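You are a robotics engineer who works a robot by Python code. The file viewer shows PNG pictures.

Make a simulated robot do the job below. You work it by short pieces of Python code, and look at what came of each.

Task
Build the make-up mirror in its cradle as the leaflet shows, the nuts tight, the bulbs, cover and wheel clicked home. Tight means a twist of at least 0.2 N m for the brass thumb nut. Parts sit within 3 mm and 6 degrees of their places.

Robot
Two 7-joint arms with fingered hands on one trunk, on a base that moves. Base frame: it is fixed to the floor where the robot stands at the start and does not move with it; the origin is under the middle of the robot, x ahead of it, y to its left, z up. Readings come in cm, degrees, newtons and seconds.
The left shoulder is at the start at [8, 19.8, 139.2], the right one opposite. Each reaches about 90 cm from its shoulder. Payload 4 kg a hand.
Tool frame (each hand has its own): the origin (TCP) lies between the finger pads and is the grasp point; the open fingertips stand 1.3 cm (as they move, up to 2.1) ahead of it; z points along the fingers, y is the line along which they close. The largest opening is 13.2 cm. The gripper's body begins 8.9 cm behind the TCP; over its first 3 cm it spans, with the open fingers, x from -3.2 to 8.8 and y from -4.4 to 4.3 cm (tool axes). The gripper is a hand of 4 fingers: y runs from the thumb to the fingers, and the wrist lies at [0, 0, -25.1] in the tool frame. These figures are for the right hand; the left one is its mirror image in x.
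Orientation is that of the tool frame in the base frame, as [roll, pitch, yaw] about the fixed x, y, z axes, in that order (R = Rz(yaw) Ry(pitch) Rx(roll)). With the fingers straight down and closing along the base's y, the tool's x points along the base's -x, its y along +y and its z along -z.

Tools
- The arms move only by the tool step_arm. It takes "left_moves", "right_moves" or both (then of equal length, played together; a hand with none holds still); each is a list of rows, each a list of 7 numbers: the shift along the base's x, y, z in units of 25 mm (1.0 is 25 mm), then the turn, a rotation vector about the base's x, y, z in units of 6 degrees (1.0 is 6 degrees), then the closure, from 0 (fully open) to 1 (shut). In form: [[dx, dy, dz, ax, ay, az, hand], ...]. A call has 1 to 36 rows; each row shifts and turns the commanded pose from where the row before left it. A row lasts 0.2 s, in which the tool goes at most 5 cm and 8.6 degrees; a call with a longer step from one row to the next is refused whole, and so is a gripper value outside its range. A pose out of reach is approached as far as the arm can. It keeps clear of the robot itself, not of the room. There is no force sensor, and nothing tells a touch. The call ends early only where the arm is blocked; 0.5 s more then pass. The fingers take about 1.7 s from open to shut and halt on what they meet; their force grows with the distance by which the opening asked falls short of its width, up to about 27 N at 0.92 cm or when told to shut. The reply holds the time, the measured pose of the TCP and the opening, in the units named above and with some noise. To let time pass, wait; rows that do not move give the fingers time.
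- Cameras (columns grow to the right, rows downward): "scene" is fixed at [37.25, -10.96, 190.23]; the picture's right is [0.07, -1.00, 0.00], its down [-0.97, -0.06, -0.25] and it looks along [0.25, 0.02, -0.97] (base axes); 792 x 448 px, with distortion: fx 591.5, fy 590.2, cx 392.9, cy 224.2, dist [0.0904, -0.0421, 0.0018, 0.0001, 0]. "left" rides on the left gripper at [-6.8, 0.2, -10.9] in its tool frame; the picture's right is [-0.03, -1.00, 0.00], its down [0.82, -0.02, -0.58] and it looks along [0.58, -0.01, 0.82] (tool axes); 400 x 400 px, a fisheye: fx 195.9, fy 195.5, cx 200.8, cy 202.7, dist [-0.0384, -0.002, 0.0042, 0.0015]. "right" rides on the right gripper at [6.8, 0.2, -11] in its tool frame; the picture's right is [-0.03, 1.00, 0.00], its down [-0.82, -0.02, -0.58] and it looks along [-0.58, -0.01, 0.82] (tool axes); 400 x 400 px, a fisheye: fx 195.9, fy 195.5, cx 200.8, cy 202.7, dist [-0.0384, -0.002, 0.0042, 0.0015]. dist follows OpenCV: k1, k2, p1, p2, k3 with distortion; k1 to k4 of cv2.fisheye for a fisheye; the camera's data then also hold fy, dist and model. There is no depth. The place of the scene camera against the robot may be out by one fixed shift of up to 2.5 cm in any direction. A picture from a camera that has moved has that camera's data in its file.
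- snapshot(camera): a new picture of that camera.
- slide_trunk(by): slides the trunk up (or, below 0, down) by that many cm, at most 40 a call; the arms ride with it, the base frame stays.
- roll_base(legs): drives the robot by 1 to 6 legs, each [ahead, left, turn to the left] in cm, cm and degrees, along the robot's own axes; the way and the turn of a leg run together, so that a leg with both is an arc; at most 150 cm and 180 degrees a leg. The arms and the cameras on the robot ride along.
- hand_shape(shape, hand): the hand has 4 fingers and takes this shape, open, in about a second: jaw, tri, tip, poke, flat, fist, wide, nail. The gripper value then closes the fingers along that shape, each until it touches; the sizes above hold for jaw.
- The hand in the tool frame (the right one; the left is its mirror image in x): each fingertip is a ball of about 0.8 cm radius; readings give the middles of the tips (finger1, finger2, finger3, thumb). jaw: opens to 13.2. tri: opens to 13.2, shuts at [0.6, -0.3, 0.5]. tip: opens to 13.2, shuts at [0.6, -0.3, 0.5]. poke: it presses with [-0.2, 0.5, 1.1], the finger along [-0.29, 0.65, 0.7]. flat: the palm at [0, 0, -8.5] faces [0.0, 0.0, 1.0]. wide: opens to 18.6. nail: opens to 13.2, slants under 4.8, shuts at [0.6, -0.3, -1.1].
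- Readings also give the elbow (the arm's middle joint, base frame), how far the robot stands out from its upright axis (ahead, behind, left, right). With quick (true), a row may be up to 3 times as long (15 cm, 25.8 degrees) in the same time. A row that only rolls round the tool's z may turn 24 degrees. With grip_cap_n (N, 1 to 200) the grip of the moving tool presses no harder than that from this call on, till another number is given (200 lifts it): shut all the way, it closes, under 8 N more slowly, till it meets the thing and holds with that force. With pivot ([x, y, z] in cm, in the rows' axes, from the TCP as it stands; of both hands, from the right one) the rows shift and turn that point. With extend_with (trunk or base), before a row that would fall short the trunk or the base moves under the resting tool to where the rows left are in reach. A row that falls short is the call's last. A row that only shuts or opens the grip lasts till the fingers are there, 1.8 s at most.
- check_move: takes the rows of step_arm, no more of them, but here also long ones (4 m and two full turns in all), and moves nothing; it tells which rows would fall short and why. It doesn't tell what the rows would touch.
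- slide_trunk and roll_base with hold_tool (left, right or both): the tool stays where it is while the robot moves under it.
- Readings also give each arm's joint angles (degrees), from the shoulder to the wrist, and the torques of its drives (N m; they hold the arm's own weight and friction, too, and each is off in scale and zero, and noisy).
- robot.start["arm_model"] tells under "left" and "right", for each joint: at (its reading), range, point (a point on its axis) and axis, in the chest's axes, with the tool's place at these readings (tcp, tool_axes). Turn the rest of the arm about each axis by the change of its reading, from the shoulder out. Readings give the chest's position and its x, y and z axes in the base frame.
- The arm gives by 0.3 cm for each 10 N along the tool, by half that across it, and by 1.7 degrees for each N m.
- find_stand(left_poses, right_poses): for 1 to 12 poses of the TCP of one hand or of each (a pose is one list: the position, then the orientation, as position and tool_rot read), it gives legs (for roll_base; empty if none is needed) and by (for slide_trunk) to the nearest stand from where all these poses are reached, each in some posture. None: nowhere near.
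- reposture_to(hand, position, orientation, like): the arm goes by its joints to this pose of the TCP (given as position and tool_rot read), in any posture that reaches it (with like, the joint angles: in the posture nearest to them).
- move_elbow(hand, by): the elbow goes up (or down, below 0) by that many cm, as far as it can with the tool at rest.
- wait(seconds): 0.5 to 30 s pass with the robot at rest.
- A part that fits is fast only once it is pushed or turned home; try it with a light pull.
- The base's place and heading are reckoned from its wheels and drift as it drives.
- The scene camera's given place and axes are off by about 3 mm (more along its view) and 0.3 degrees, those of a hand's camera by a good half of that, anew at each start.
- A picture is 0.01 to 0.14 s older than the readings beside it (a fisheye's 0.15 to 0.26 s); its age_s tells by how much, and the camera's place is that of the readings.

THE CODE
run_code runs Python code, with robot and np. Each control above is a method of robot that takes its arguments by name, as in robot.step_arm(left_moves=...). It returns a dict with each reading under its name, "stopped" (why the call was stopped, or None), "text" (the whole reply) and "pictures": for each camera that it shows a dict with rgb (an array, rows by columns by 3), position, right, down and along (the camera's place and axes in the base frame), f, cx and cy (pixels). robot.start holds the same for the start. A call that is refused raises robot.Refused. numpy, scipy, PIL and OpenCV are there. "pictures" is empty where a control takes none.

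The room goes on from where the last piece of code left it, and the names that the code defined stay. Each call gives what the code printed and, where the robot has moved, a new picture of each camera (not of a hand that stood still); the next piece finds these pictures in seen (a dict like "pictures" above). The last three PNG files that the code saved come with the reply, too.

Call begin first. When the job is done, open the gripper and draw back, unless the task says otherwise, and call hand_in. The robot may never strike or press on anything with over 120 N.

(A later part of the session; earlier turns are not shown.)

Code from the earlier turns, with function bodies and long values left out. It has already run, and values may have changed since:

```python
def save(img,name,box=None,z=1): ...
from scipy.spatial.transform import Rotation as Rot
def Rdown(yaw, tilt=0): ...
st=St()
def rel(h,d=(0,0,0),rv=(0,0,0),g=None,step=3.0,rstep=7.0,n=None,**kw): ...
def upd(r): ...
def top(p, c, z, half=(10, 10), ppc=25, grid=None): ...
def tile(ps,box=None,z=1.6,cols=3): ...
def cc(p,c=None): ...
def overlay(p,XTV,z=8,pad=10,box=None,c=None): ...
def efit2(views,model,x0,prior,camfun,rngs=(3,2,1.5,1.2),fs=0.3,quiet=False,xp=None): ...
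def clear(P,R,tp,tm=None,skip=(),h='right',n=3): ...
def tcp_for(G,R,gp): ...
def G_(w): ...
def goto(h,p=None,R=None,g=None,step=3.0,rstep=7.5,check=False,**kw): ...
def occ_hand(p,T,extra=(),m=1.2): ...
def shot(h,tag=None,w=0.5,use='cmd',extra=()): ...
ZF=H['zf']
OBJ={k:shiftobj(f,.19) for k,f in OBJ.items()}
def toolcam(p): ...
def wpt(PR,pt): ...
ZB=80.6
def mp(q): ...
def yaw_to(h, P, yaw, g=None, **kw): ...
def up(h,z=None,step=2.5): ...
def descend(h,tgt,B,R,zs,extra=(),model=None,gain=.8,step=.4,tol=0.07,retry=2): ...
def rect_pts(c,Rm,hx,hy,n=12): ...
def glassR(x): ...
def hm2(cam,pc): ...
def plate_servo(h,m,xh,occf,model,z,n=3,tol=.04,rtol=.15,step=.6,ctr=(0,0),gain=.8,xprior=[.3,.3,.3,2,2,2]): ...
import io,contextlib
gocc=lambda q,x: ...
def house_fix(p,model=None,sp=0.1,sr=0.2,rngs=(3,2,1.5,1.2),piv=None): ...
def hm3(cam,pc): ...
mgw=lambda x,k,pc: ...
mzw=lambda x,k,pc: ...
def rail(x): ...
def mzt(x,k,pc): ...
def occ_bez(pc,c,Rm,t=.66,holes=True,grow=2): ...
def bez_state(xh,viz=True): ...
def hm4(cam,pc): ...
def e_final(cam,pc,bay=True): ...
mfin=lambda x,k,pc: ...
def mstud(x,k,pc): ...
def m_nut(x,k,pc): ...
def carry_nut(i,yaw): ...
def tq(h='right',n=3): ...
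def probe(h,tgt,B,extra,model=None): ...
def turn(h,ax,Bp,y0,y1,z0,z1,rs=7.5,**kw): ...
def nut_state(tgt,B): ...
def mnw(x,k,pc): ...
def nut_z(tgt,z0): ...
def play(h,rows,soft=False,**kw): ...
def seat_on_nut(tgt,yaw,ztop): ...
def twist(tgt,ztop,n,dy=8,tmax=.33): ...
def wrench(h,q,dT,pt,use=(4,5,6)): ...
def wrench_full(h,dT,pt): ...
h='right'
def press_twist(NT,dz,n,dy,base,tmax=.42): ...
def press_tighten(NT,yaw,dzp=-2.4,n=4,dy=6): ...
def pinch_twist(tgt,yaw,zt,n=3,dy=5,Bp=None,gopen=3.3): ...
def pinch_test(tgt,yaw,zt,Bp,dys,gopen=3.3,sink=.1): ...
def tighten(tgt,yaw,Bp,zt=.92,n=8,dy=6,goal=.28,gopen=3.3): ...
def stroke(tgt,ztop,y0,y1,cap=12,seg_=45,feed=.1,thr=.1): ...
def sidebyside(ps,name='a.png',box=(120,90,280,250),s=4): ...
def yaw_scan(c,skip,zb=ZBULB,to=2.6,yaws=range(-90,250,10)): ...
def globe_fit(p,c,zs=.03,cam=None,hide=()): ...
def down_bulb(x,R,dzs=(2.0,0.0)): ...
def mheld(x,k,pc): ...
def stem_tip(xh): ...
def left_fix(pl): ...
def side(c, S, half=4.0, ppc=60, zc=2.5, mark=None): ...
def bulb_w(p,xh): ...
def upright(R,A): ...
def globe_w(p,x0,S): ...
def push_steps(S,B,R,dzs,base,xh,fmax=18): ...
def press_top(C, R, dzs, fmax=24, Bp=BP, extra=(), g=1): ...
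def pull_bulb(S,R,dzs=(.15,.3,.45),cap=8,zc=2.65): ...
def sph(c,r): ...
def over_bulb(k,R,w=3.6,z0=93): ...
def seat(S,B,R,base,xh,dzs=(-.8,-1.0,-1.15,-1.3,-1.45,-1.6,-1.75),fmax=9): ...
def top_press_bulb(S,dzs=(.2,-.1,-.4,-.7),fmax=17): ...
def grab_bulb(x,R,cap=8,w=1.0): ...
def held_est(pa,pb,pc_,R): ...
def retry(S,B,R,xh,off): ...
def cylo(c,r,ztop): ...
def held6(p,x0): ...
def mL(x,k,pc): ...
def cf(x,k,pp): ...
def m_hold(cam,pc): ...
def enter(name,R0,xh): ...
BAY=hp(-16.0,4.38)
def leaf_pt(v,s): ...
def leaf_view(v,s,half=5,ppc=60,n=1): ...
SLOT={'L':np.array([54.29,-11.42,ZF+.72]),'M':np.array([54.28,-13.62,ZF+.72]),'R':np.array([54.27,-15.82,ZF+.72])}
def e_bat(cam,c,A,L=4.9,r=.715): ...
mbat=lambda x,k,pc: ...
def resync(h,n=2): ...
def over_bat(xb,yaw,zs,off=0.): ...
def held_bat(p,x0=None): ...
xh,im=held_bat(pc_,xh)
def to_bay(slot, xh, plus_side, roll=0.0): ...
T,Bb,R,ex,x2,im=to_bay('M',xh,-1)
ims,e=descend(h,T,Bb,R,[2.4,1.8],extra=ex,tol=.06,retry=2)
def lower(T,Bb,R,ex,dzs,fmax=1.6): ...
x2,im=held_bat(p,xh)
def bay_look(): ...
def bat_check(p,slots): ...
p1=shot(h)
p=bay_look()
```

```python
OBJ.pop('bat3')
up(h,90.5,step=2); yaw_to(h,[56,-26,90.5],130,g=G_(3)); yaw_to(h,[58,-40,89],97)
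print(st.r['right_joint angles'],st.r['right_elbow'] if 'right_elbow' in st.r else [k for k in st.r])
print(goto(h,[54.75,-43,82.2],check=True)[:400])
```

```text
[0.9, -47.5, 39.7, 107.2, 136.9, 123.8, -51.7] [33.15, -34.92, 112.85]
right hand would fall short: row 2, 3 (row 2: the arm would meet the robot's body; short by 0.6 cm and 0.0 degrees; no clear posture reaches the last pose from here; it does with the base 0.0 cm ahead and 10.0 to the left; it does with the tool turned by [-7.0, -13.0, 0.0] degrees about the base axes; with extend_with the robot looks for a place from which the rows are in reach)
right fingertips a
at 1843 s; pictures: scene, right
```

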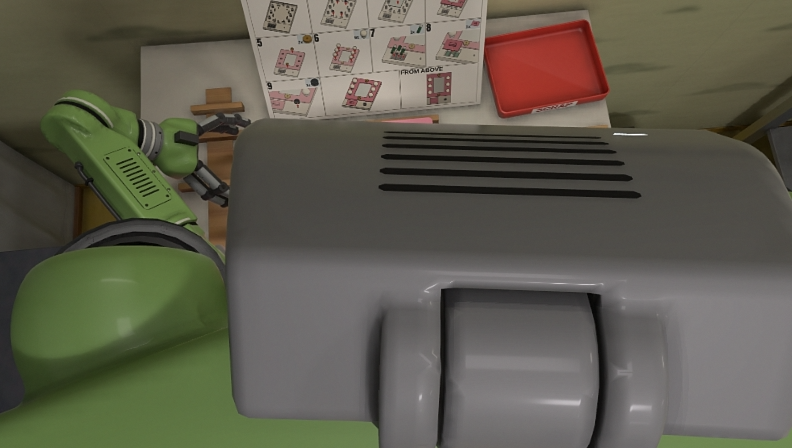

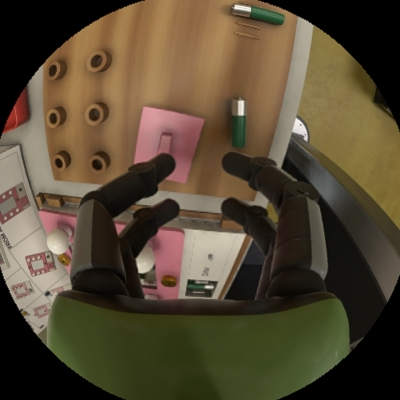

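```python
upd(robot.roll_base(legs=[[-8,0,0]])); print(st.r['text'][:300])
p=resync(h); pl=resync('left'); print(st.cmd[h][0],p['dev'],st.cmd['left'][0],pl['dev'])
print(goto(h,[54.75,-43,82.2],check=True)[:200])
```

```text
time_s: 1844.6
left_position: [61.98, 15.95, 94.06]
left_tool_rot: [-179.8, -41.8, -81.3]
left_grip_width: 11.91
left_shape: jaw
left_fingertips: [[-1.78, 6.69, 0.64], [1.82, 6.73, 0.59], [1.76, -6.75, 0.53], [-1.8, -6.73, 0.54]]
left_joint angles: [35.5, -9.8, 43.7, 62.8, 145.2, 162.6, -96.0]
left_
[ 50.16 -40.19  89.01] [ 0.08 -0.    0.02 -0.36  0.27  0.11] [64.15  6.05 93.98] [ 0.   -0.   -0.    0.04  0.07  0.07]
every row is in reach
right fingertips at the last pose, as now bent (base frame): [[59.1, -36.3, 81.7], [58.1, -32.9, 81.7], [62.5, -31.6, 81.7], [63.5, -35.0, 81.7]]
at 1848 s; pictures: scene, right, left
```

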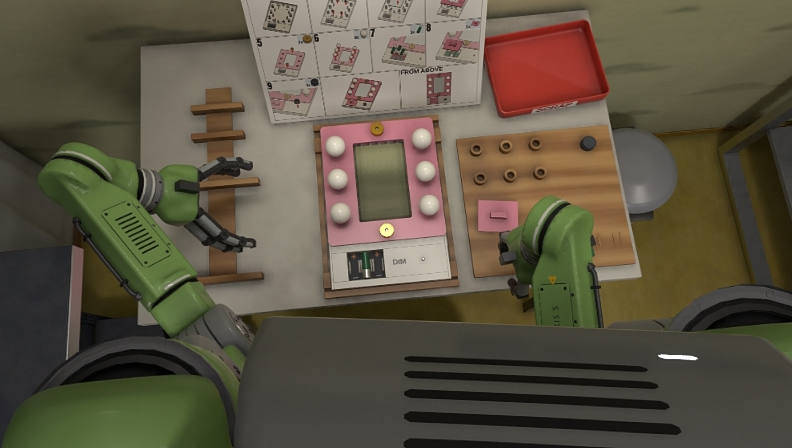

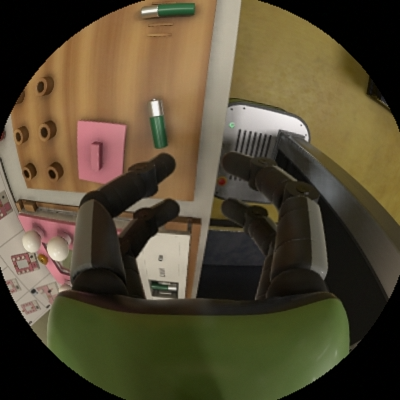

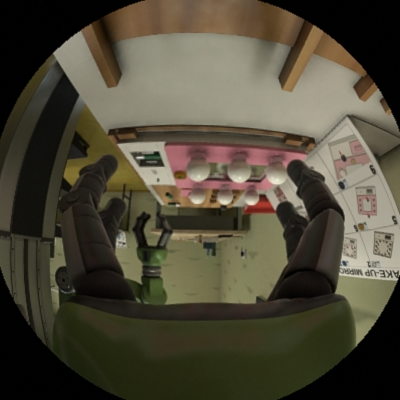

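```python
def find_bat(c,az,yaw):
    yaw_to(h,[c[0],c[1],88],yaw,g=G_(3.0)); goto(h,[c[0],c[1],85.5],step=1.5); p=resync(h)
    x=efit2([p],mbat,[*c,ZB+.7,az,0,4.87,.7],[.5,.5,.03,5,.3,.03,.005],lambda x,k,p:cc(p),rngs=(6,4,3,2,1.5,1.2)); print(x,st.r['right_joint angles'])
    save(overlay(p,mbat(x,0,cc(p)),z=600,pad=15),'b.png'); return x
xb=find_bat((54.75,-43),-83,97); print(clear([xb[0],xb[1],82.2],Rdown(xb[3]+180),2.3,skip=('bat1','board')))
```

```text
fit n 42 med|r| 0.34
[ 54.64 -42.81  81.26 -80.02   0.2    4.79   0.69] [6.6, -35.9, 35.8, 97.5, 138.5, 120.4, -55.7]
[(0.04, 'cover'), (1.16, 'covh'), (7.84, 'b2h')]
at 1851 s; pictures: scene, right, b.png
```

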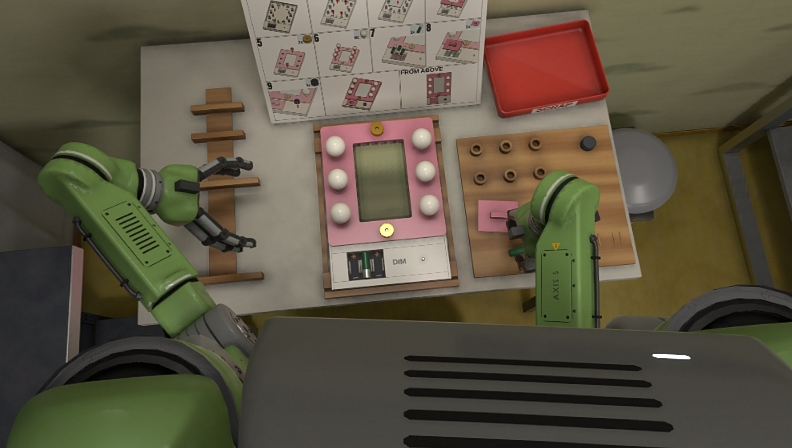

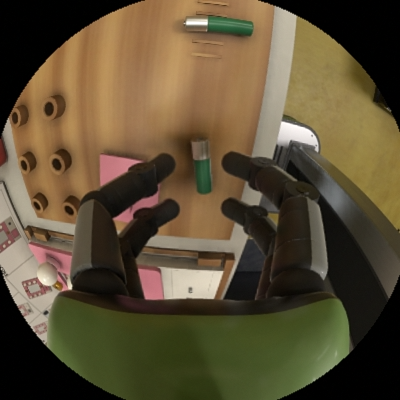

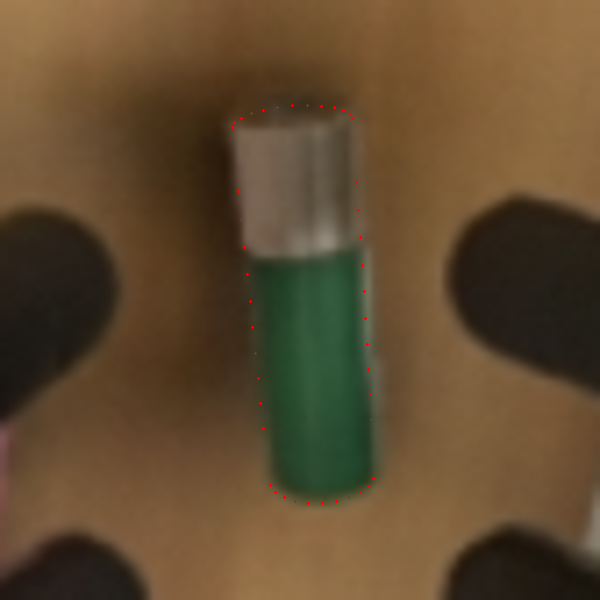

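```python
xb[5:]=[4.87,.7]; xb[2]=ZB+.7; yaw=xb[3]+180; st.yaw[h]=yaw; rel(h,g=G_(2.5))
xb,p,base,z=over_bat(xb,yaw,[83.5,82.6,82.35,82.2,82.08,81.95])
rel(h,[0,0,.07]); rel(h,g=1,grip_cap_n=8); pb=shot(h); xh,im0=held_bat(pb)
rel(h,[0,0,2.4],step=.6); pc_=shot(h,w=1); xh,im=held_bat(pc_,xh); save(np.hstack([im0,im]),'a.png')
```

```text
83.5 bat [ 54.79 -42.81  81.29 -80.53] med 0.14 dev [-0.27 -0.07 -0.09] F [ 0.18  0.14 -0.17]
82.6 bat [ 54.81 -42.72  81.3  -79.85] med 0.20 dev [-0.26 -0.18 -0.07] F [-0.32 -0.03  0.66]
82.35 bat [ 54.77 -42.77  81.28 -79.14] med 0.18 dev [-0.19 -0.12 -0.09] F [-0.12 -0.26  0.6 ]
82.2 bat [ 54.75 -42.87  81.27 -79.46] med 0.20 dev [-0.18 -0.17  0.01] F [-0.07 -0.82 -2.75]
held [ 0.08  0.07  0.86  1.24 -0.71] med 0.20 n 24 [ 1.36  1.18 -1.24 -1.08]
held [ 0.06  0.02  0.89  0.81 -0.87] med 0.16 n 24 [ 1.36  1.18 -1.24 -1.08]
at 1865 s; pictures: scene, right, a.png
```

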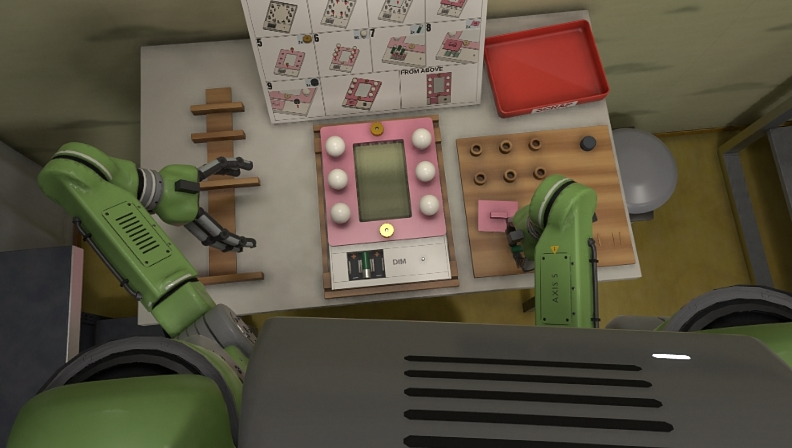

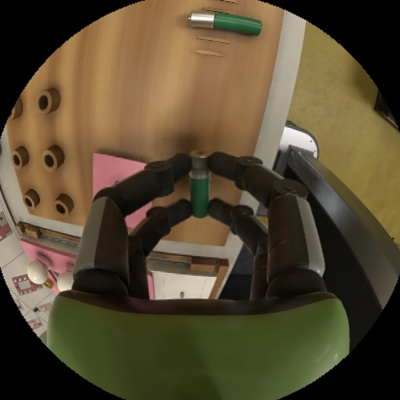

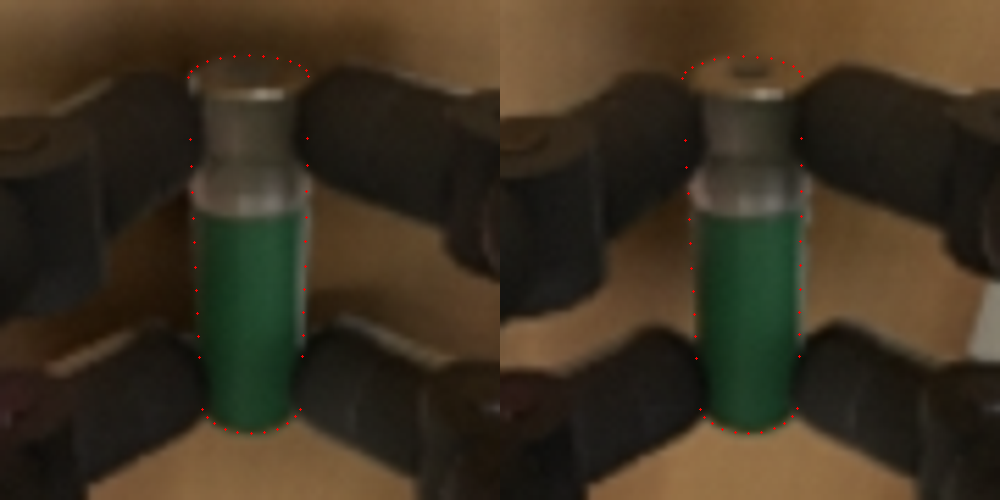

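```python
OBJ.pop('bat1')
def to_bay(slot,xh,plus_side,roll=0.,yaw=180):
    Bb=np.array(xh[:3])+[.06*plus_side,0,0]; R=Rot.from_euler('x',roll,degrees=True)*Rdown(yaw-.21+xh[3])
    up(h,90.5,step=1.5); y0=st.yaw[h]
    yaw_to(h,[56,-28,90.5],(y0+yaw)/2,step=2.5); T=SLOT[slot]
    P=tcp_for(T+[0,0,3.5],R,Bb); yaw_to(h,[P[0],P[1],89],yaw,step=2.5); goto(h,P,R,step=1.2)
    ex=[(a,xh[1],xh[2],.85) for a in (-2,-1,0,1,2)]
    for k in range(2):
        p=shot(h,extra=ex); house_fix(p,sp=.2,rngs=(5,3,2,1.5,1.2)); e=wpt(p['true'],Bb)-T-[0,0,3.5]; P_,R_=st.cmd[h]; st.cmd[h]=(P_+e*.9,R_); goto(h,P,R,step=.5)
    x2,im=held_bat(p,xh); q=p['cam']; im2=overlay(q,st.hm(q['position'],q),z=500,box=(80,60,340,320))
    return T,Bb,R,ex,x2,np.hstack([im,im2])
xh[1]=.06
T,Bb,R,ex,x2,im=to_bay('L',xh,1,roll=11)
ims,e=descend(h,T,Bb,R,[2.4,1.9],extra=ex,tol=.06,retry=2); p=ims[-1]; print('yaw err',np.degrees((p['true'][1]*R.inv()).as_rotvec()),st.r['right_joint angles'])
save(np.hstack([im,tile([p],box=(150,130,250,230),z=5,cols=1)]),'a.png')
```

```text
fix [-0.27  0.11  0.04 -0.24 -0.28 -0.09] vs meas [-0.06  0.18 -0.05  0.01  0.03  0.01] med 0.21 n 92
fix [-0.04  0.07 -0.03 -0.15 -0.26 -0.14] vs meas [-0.16  0.16  0.04  0.17  0.    0.03] med 0.19 n 91
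held [ 0.14  0.06  0.87  2.33 -0.7 ] med 0.15 n 28 [ 1.36  1.18 -1.24 -1.08]
 dz 2.4 err [ 0.04 -0.04 -0.05] med 0.15
 dz 2.4 err [-0.02  0.01  0.05] med 0.18
 dz 1.9 err [-0.04 -0.03  0.02] med 0.19
yaw err [-0.07 -0.35 -0.18] [-45.3, -18.5, 32.5, 81.3, 153.9, 106.0, -79.3]
at 1878 s; pictures: scene, right, a.png
```

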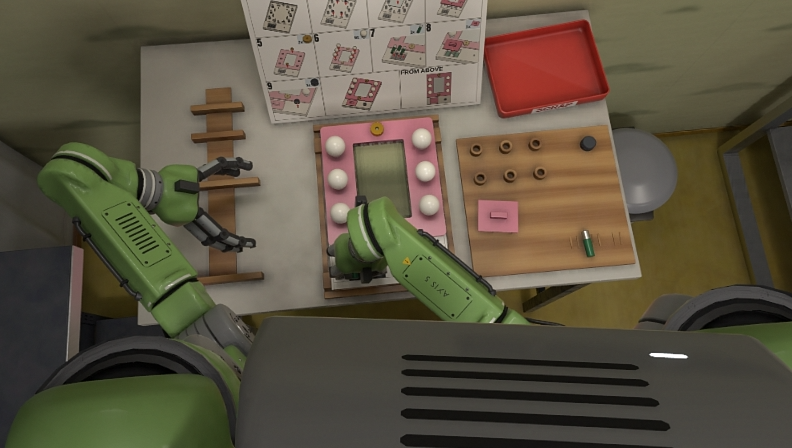

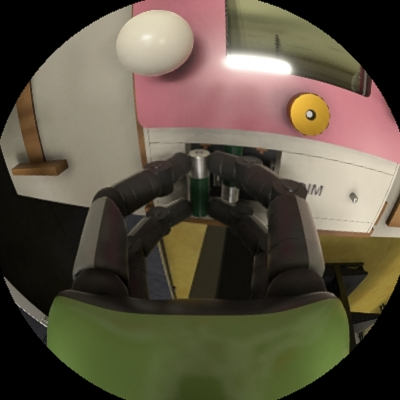

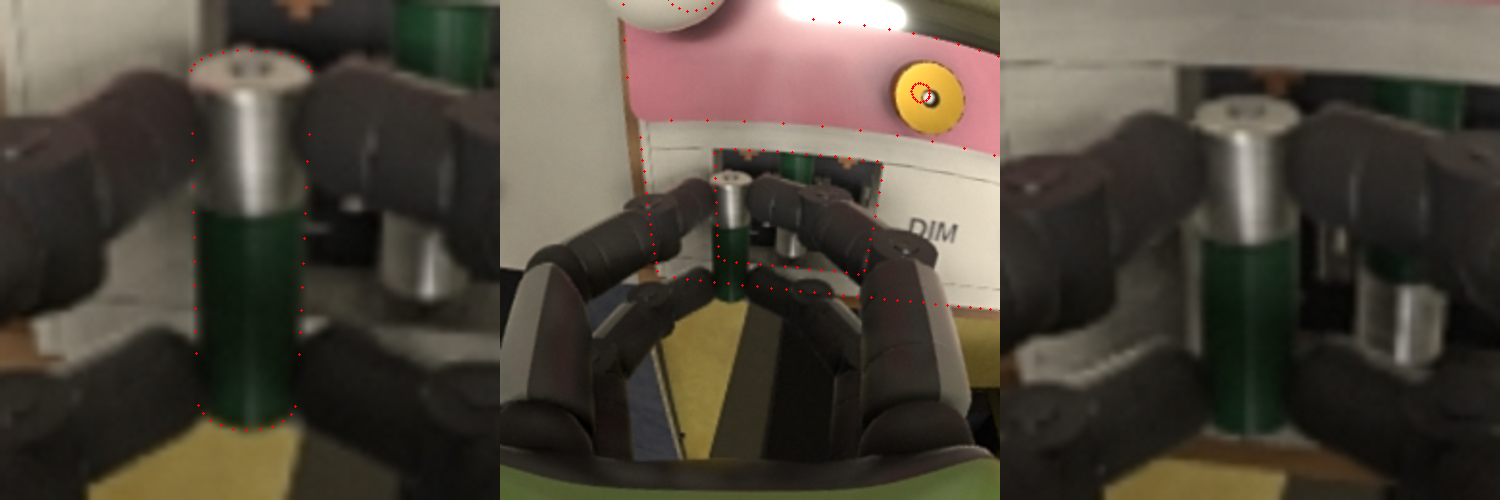

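```python
Bb=np.array([.17,.06,.88]); R=Rot.from_euler('x',11,degrees=True)*Rdown(180-.21+1.4)
p,e,dz=lower(T,Bb,R,ex,[1.65,1.45,1.3,1.15,1.0,.85,.7])
x2,im=held_bat(p,x2); save(im,'b.png')
if dz<1.4 and np.abs(e[:2]).max()<.15:
    goto(h,tcp_for(T+[0,0,dz+.15],R,Bb),R,step=.3); rel(h,g=G_(1.8)); p1=shot(h); print(p1['tips'][:,1]); rel(h,[0,0,3],step=.6)
    p=bay_look(); save(bat_check(p,'LM'),'a.png')
```

```text
1.65 at [-0.   -0.1   1.75] F [0.19 0.   0.48] med 0.21
1.45 at [-0.05 -0.03  1.44] F [ 0.12  0.25 -0.06] med 0.16
1.3 at [ 0.05 -0.01  1.31] F [ 0.15  0.05 -0.61] med 0.19
1.15 at [0.07 0.05 1.24] F [ 0.63  0.4  -4.52] med 0.19
held [ 0.13  0.07  0.86  1.83 -0.85] med 0.20 n 27 [ 1.36  1.18 -1.24 -1.24]
[ 1.59  1.61 -1.58 -1.6 ]
L [-0.06 -0.05 -0.06] [-0.98  0.02] med 0.22
M [ 0.1   0.05 -0.11] [-1.53 -0.47] med 0.08
at 1891 s; pictures: scene, right, b.png, a.png
```

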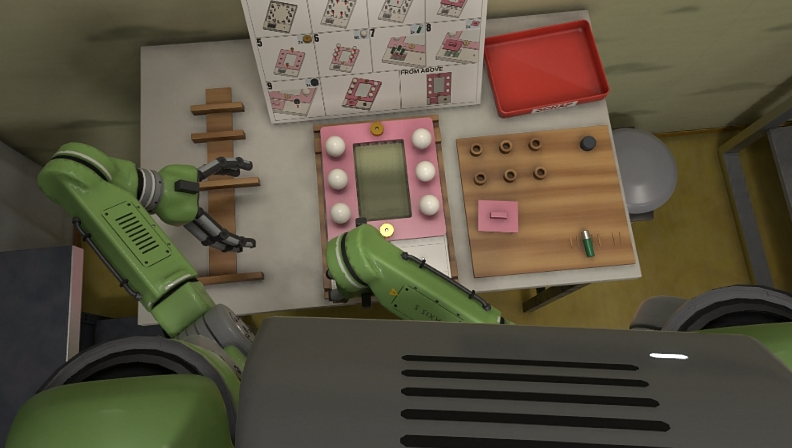

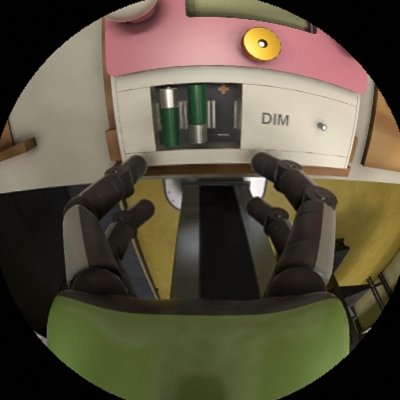

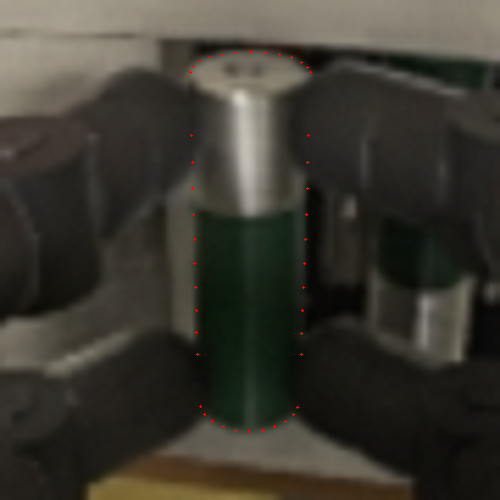

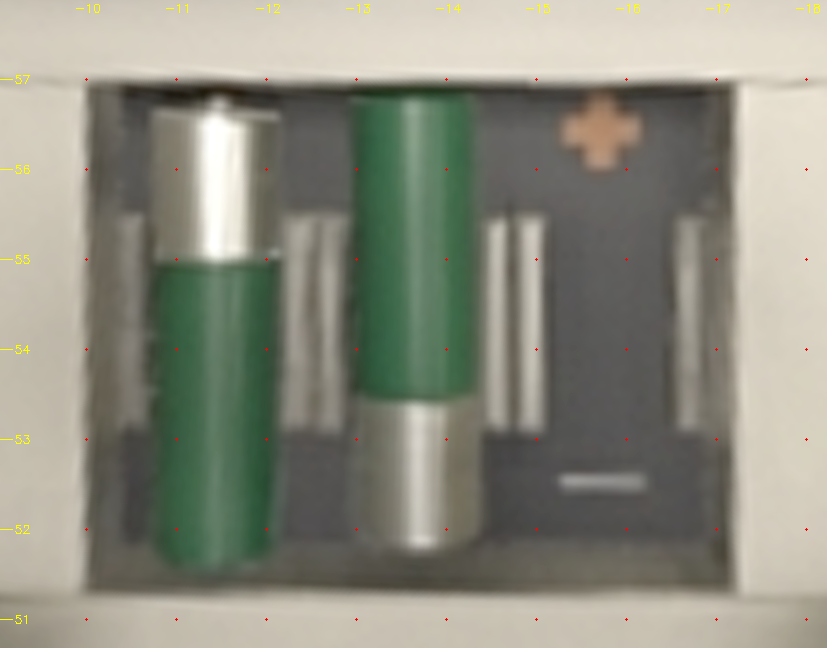

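```python
up(h,90.5,step=2); yaw_to(h,[56,-32,90.5],90,g=G_(3))
xb=find_bat((54.2,-55.25),3,3)
xb[5:]=[4.87,.7]; xb[2]=ZB+.7; yaw=xb[3]; st.yaw[h]=yaw; rel(h,g=G_(2.3))
xb,p,base,z=over_bat(xb,yaw,[83.5,82.7,82.45,82.3,82.17,82.05]); save(overlay(p,mbat(xb,0,cc(p)),z=700,pad=20),'a.png')
```

```text
fit n 41 med|r| 0.21
[ 54.65 -55.24  81.29   2.99  -0.03   4.85   0.7 ] [33.1, -22.9, 25.8, 97.3, 136.0, 125.4, 9.0]
83.5 bat [ 54.49 -55.09  81.24   2.47] med 0.16 dev [ 0.06 -0.18  0.1 ] F [ 0.2  -0.04 -0.3 ]
82.7 bat [ 54.53 -55.24  81.24   2.68] med 0.13 dev [ 0.03 -0.07  0.03] F [ 0.03 -0.12  0.46]
82.45 bat [ 54.62 -55.3   81.27   2.86] med 0.16 dev [-0.02  0.1   0.  ] F [-0.06  0.16 -0.  ]
82.3 bat [ 54.6  -55.25  81.27   2.81] med 0.10 dev [-0.04 -0.08  0.03] F [0.   0.07 0.32]
82.17 bat [ 54.52 -55.22  81.27   2.43] med 0.12 dev [-0.01 -0.03  0.17] F [ 0.44 -0.07 -1.88]
at 1911 s; pictures: scene, right, b.png, a.png
```

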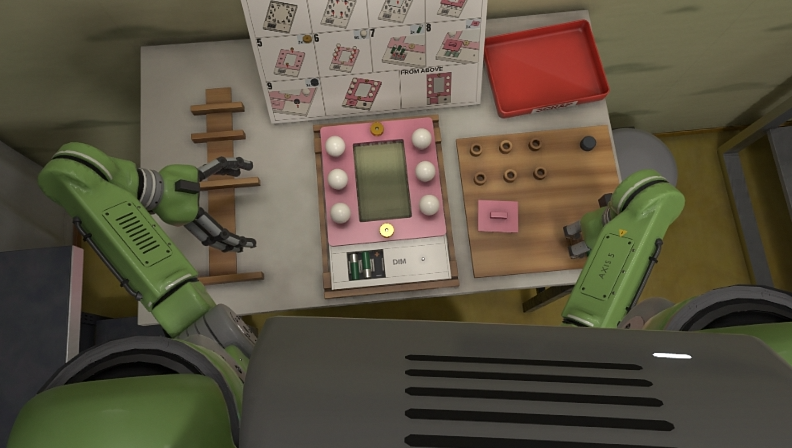

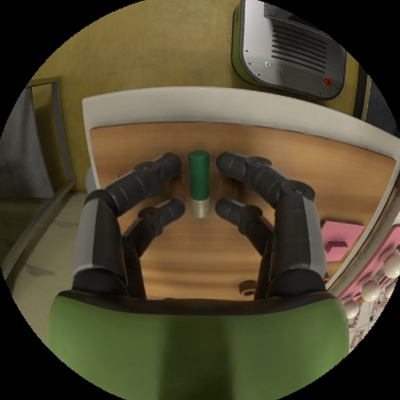

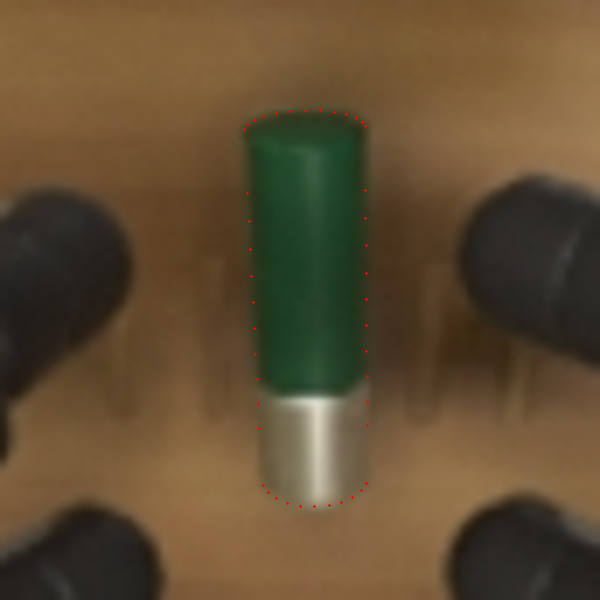

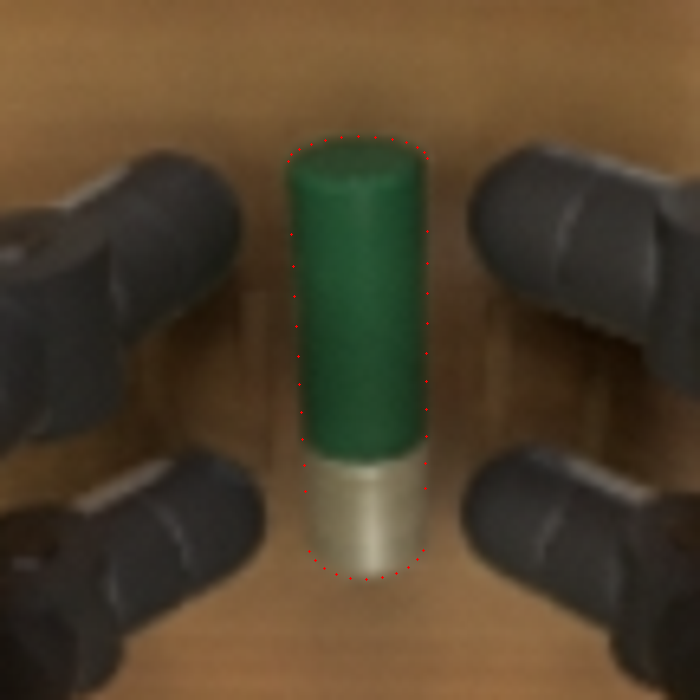

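```python
rel(h,[0,0,.06]); rel(h,g=1,grip_cap_n=8); pb=shot(h); xh,im0=held_bat(pb,[0,.05,.95,0,0,4.87,.7])
rel(h,[0,0,1.2],step=.6); pc_=shot(h,w=1.5); xh,im=held_bat(pc_,xh); save(np.hstack([im0,im]),'a.png')
```

```text
held [ 0.09  0.1   0.97  0.32 -0.6 ] med 0.18 n 34 [ 1.33  1.81 -1.54 -1.22]
held [ 0.24  0.11  0.98  0.12 -0.97] med 0.32 n 23 [ 1.22  0.75 -0.65 -1.17]
at 1915 s; pictures: scene, right, a.png
```

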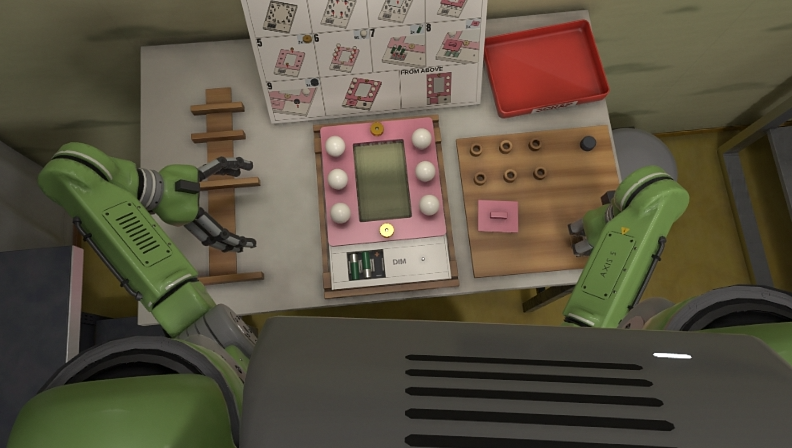

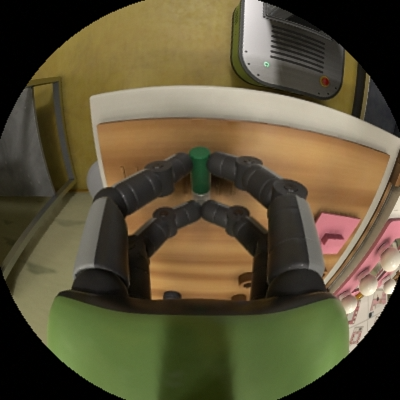

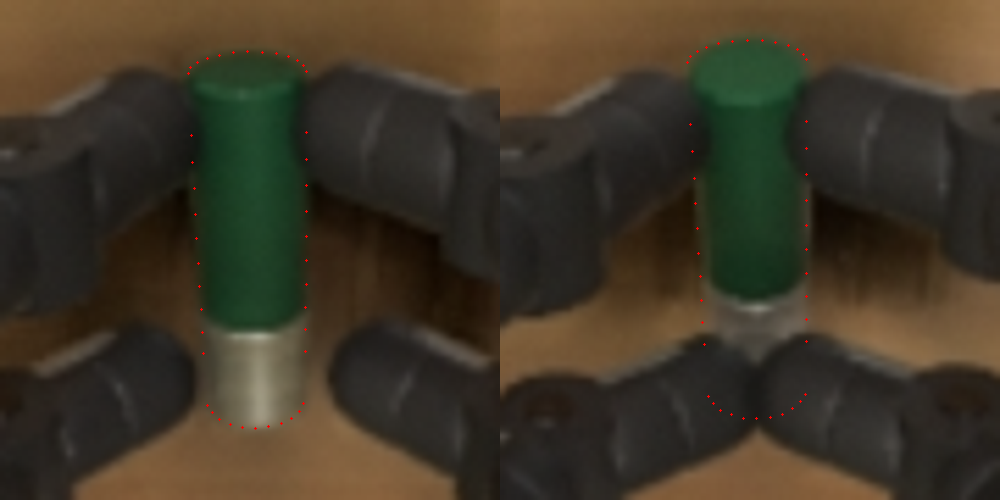

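```python
def held_tilt(p,x0):
    q=toolcam(p); q['occ']=occ_hand(p,p['tips'],(),m=1.0)
    x=efit2([q],mbat,x0,[.3,.2,.3,2,8,.03,.005],lambda x,k,p:p,rngs=(3,2,1.5,1.2),quiet=True); print('held',x[:5],'med %.2f n %d'%(st.med,st.n),p['tips'][:,1])
    return x,overlay(q,mbat(x,0,q),z=500,box=(155,140,245,230))
xt,im0=held_tilt(pc_,[.1,.1,1.45,0,-15,4.87,.7])
d=-st.cmd[h][1].apply([1,0,0]); d[2]=0
rel(h,d*3,step=.5); p=shot(h); xt,im1=held_tilt(p,xt)
if p['tips'][0,1]-p['tips'][3,1]>2.1:
    rel(h,d*4,step=.5); p=shot(h); xt,im2=held_tilt(p,xt); save(np.hstack([im0,im1,im2]),'a.png')
```

```text
held [  0.29   0.18   1.6   -1.47 -21.52] med 0.14 n 24 [ 1.22  0.75 -0.65 -1.17]
held [  0.33   0.18   1.62  -1.51 -23.92] med 0.08 n 24 [ 1.22  0.63 -0.65 -1.17]
held [  0.49   0.17   1.5   -1.11 -28.73] med 0.15 n 23 [ 1.22  0.63 -0.65 -1.17]
at 1920 s; pictures: scene, right, a.png
```

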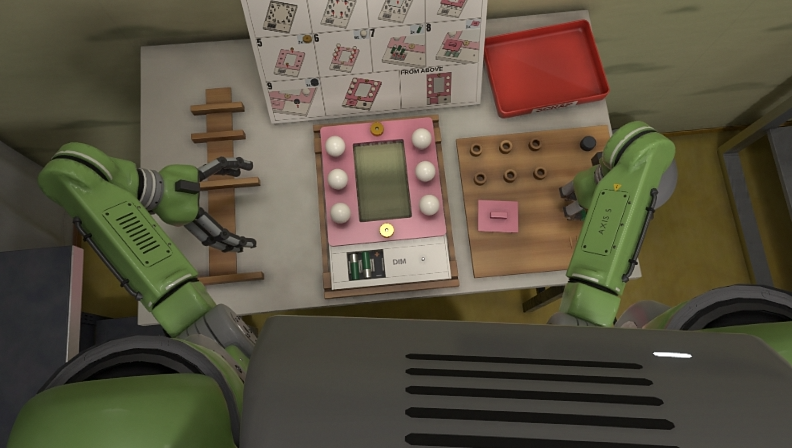

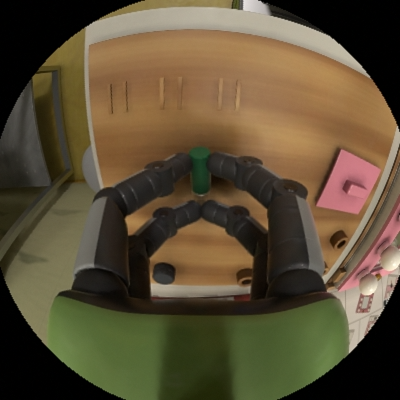

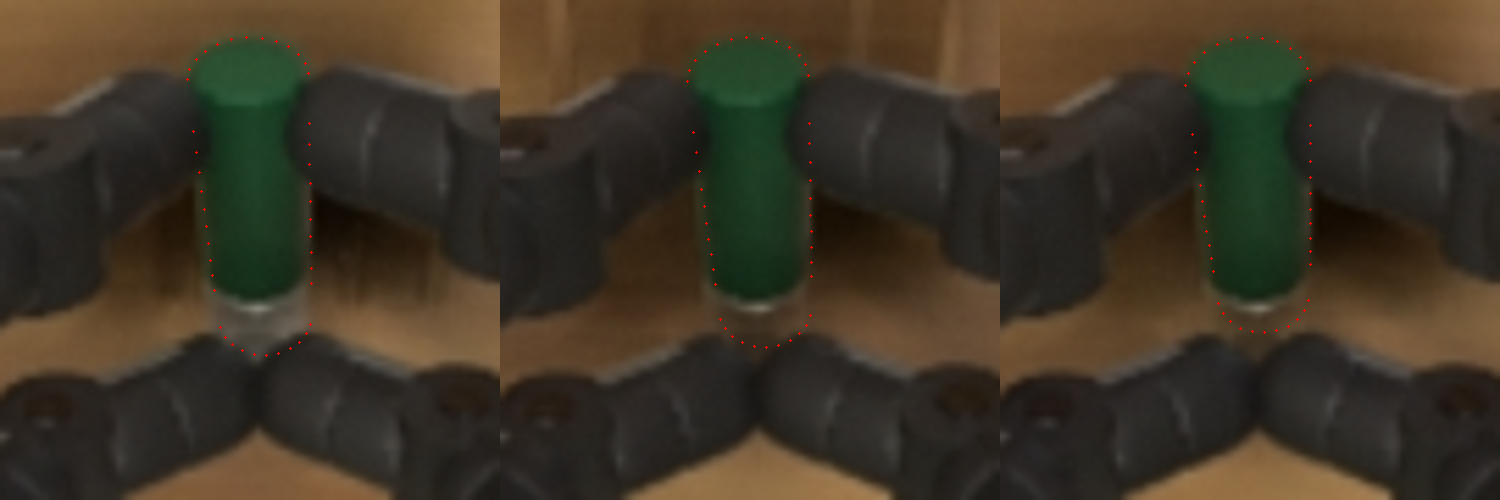

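```python
NB=np.array([1.8,0,.5]); Gp=wpt(st.cmd[h],NB); print(Gp)
R2=Rdown(yaw,17); G2=Gp+[0,0,-1.1]
for f in (.33,.66,1):
    Rf=Rdown(yaw,17*f); goto(h,tcp_for(Gp+(G2-Gp)*f,Rf,NB),Rf,step=.4,rstep=3)
p=shot(h); xt,im0=held_tilt(p,[.29,.15,1.55,0,-20,4.87,.7])
rel(h,g=G_(2.4)); upd(robot.wait(seconds=1)); rel(h,[0,0,2.5],step=.6); c0=wpt((st.cmd[h][0]-[0,0,2.5],R2),[.3,.1,1.5])
goto(h,[c0[0],c0[1],85.5],Rdown(yaw),g=G_(3)); p=resync(h)
xb=efit2([p],mbat,[c0[0],c0[1],ZB+.7,yaw,0,4.87,.7],[.5,.5,.03,5,.3,.03,.005],lambda x,k,p:cc(p),rngs=(6,4,3,2,1.5,1.2)); print(xb)
save(np.hstack([im0,overlay(p,mbat(xb,0,cc(p)),z=500,box=(150,110,250,210))]),'a.png')
```

```text
[ 59.79 -55.02  82.92]
held [  0.35   0.13   1.78  -0.01 -26.3 ] med 0.18 n 27 [ 1.22  0.63 -0.65 -1.17]
fit n 43 med|r| 0.20
[ 61.63 -55.04  81.28   1.67  -0.11   4.83   0.7 ]
at 1929 s; pictures: scene, right, a.png
```

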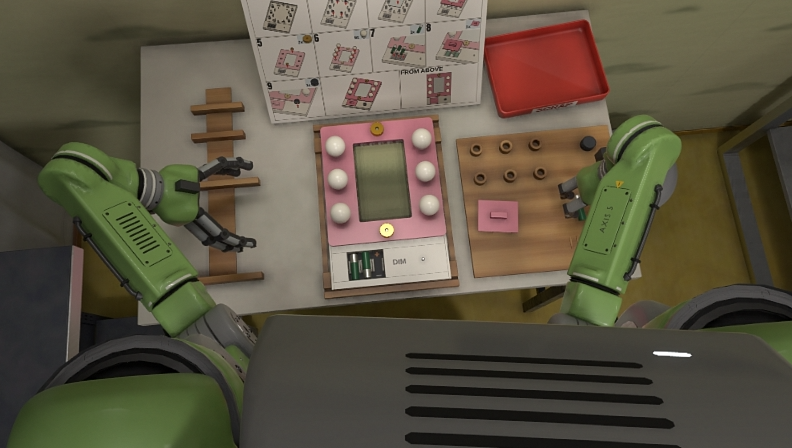

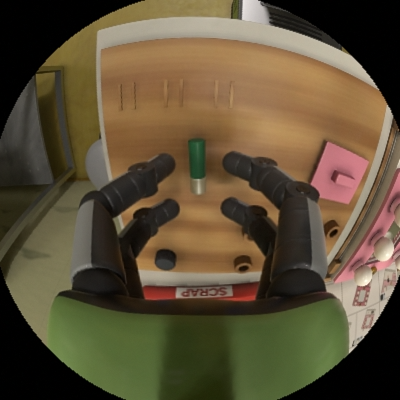

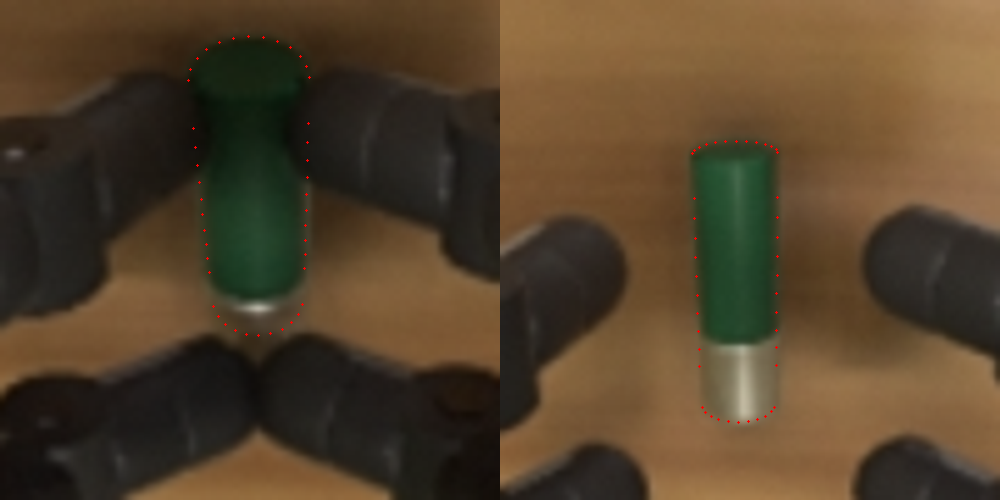

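```python
xb[5:]=[4.87,.7]; xb[2]=ZB+.7; yaw=xb[3]; st.yaw[h]=yaw; rel(h,g=G_(2.6))
xb,p,base,z=over_bat(xb,yaw,[83.5,82.6,82.35,82.2,82.08,81.95])
rel(h,[0,0,.07]); rel(h,g=1,grip_cap_n=8); pb=shot(h); xh,im0=held_bat(pb)
assert (pb['tips'][[0,1],1]-pb['tips'][[3,2],1]).max()<2.75
rel(h,[0,0,2.4],step=.6); pc_=shot(h,w=1); xh,im=held_bat(pc_,xh); save(np.hstack([im0,im]),'b.png')
assert (pc_['tips'][[0,1],1]-pc_['tips'][[3,2],1]).min()>2.2
OBJ.pop('bat2')
T,Bb,R,ex,x2,im=to_bay('R',xh,-1,roll=-9,yaw=0)
ims,e=descend(h,T,Bb,R,[2.4,1.9],extra=ex,tol=.06,retry=2); p=ims[-1]; print('yaw err',np.degrees((p['true'][1]*R.inv()).as_rotvec()),st.r['right_joint angles'])
save(np.hstack([im,tile([p],box=(150,130,250,230),z=5,cols=1)]),'a.png')
```

```text
83.5 bat [ 61.74 -54.97  81.28   2.32] med 0.15 dev [-0.07  0.01 -0.08] F [-0.13  0.04  0.46]
82.6 bat [ 61.65 -55.01  81.26   2.63] med 0.15 dev [-0.07  0.01  0.01] F [-0.25  0.1   0.3 ]
82.35 bat [ 61.58 -54.96  81.3    2.47] med 0.15 dev [ 0.04 -0.09 -0.02] F [ 0.31 -0.01 -0.45]
82.2 bat [ 61.61 -54.95  81.27   2.04] med 0.12 dev [-0.05 -0.08  0.  ] F [-0.23  0.42 -0.26]
82.08 bat [ 61.6  -54.93  81.23   2.26] med 0.14 dev [-0.09 -0.11  0.06] F [ 0.78 -0.47 -4.67]
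held [ 0.15  0.03  0.9   2.11 -0.69] med 0.13 n 29 [ 1.34  1.21 -1.32 -1.21]
held [ 0.08  0.06  0.88  1.79 -0.56] med 0.13 n 30 [ 1.34  1.21 -1.32 -1.21]
fix [ 0.07 -0.03  0.02  0.26  0.46 -0.15] vs meas [-0.05  0.12 -0.02 -0.12  0.2  -0.05] med 0.18 n 115
fix [ 0.06 -0.02 -0.03  0.42  0.34 -0.13] vs meas [-0.04  0.13 -0.03  0.03  0.08 -0.03] med 0.23 n 116
held [ 0.15  0.05  0.88  1.93 -0.48] med 0.24 n 29 [ 1.34  1.21 -1.24 -1.21]
 dz 2.4 err [-0.03  0.13  0.05] med 0.22
 dz 2.4 err [-0.07  0.    0.08] med 0.23
 dz 2.4 err [-0.   -0.01  0.08] med 0.23
 dz 1.9 err [ 0.06 -0.05  0.01] med 0.22
 dz 1.9 err [ 0.04 -0.09  0.07] med 0.20
 dz 1.9 err [0.03 0.02 0.11] med 0.20
yaw err [ 0.42  0.48 -0.08] [-49.9, -3.3, 13.9, 87.6, 125.7, 132.4, 88.0]
at 1959 s; pictures: scene, right, b.png, a.png
```

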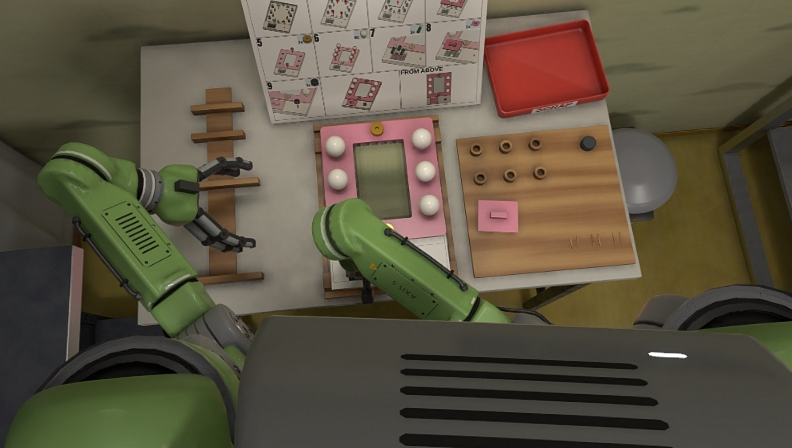

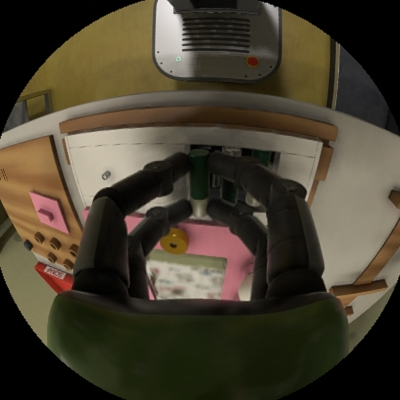

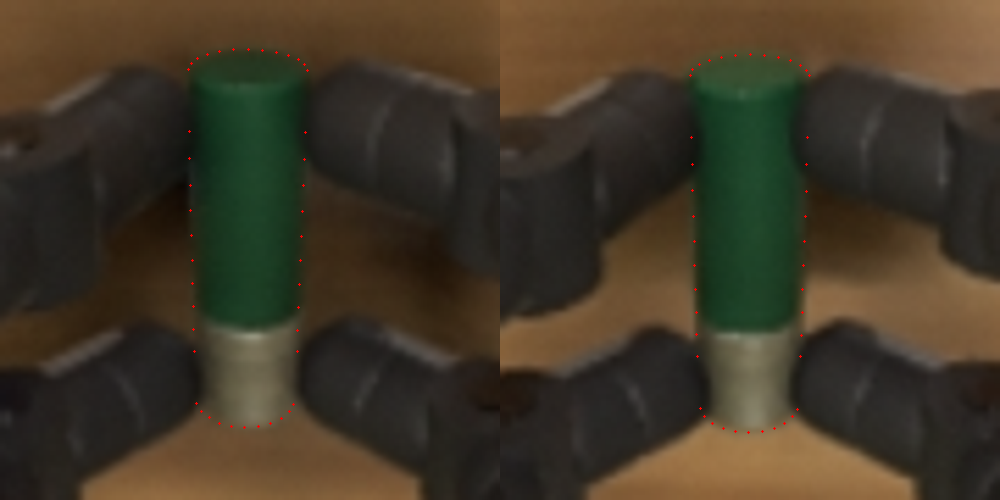

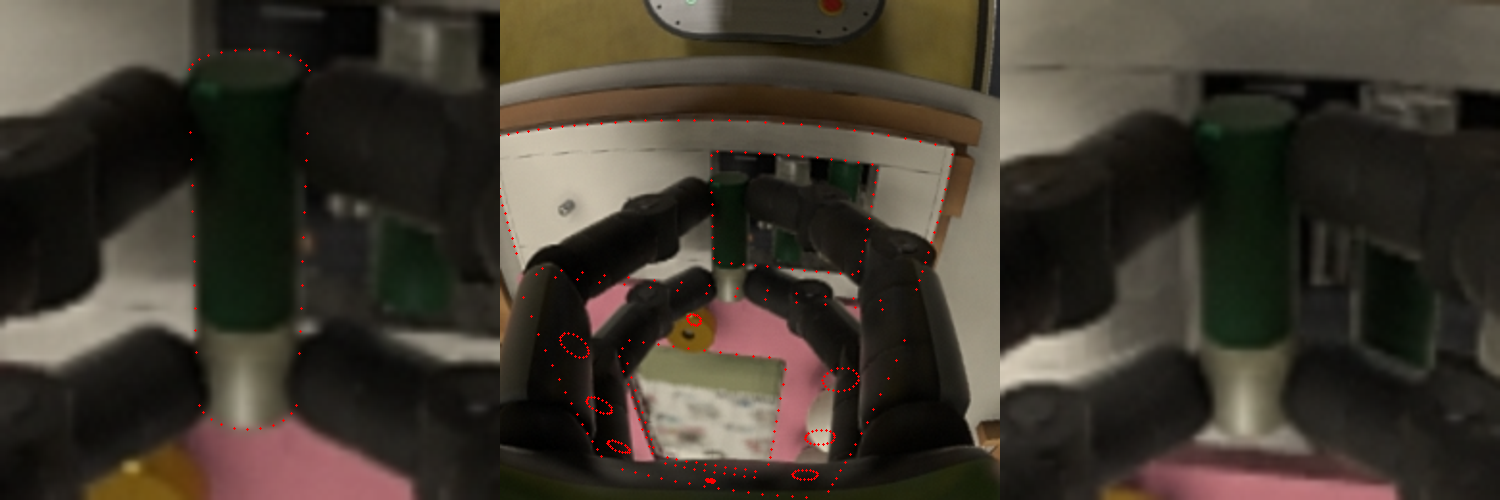

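```python
Bb=np.array([.135-.06,.05,.88])
p,e,dz=lower(T,Bb,R,ex,[1.6,1.4,1.25,1.1,.95,.8])
if e[2]<1.45 and np.abs(e[:2]).max()<.15:
    goto(h,tcp_for(T+[0,0,dz+.15],R,Bb),R,step=.3); rel(h,g=G_(1.8)); p1=shot(h); print(p1['tips'][:,1]); rel(h,[0,0,3],step=.6)
    up(h,90,step=1.5); goto(h,[52,-14,90],Rdown(0)); st.yaw[h]=0; yaw_to(h,[50,-14,90],180)
    p=bay_look(); save(bat_check(p,'LMR'),'a.png')
```

```text
1.6 at [0.01 0.04 1.63] F [ 0.26  0.42 -0.27] med 0.24
1.4 at [-0.04  0.04  1.5 ] F [ 0.11  0.26 -0.04] med 0.21
1.25 at [-0.07  0.04  1.34] F [ 0.13  0.11 -0.47] med 0.19
1.1 at [-0.06  0.03  1.28] F [ 0.87  1.9  -5.85] med 0.19
[ 1.65  1.62 -1.81 -1.56]
L [-0.05 -0.07 -0.08] [-1.31  0.81] med 0.17
M [ 0.08 -0.03 -0.1 ] [0.36 0.97] med 0.23
R [ 0.17 -0.08 -0.02] [-0.52  0.29] med 0.31
at 1978 s; pictures: scene, right, a.png
```

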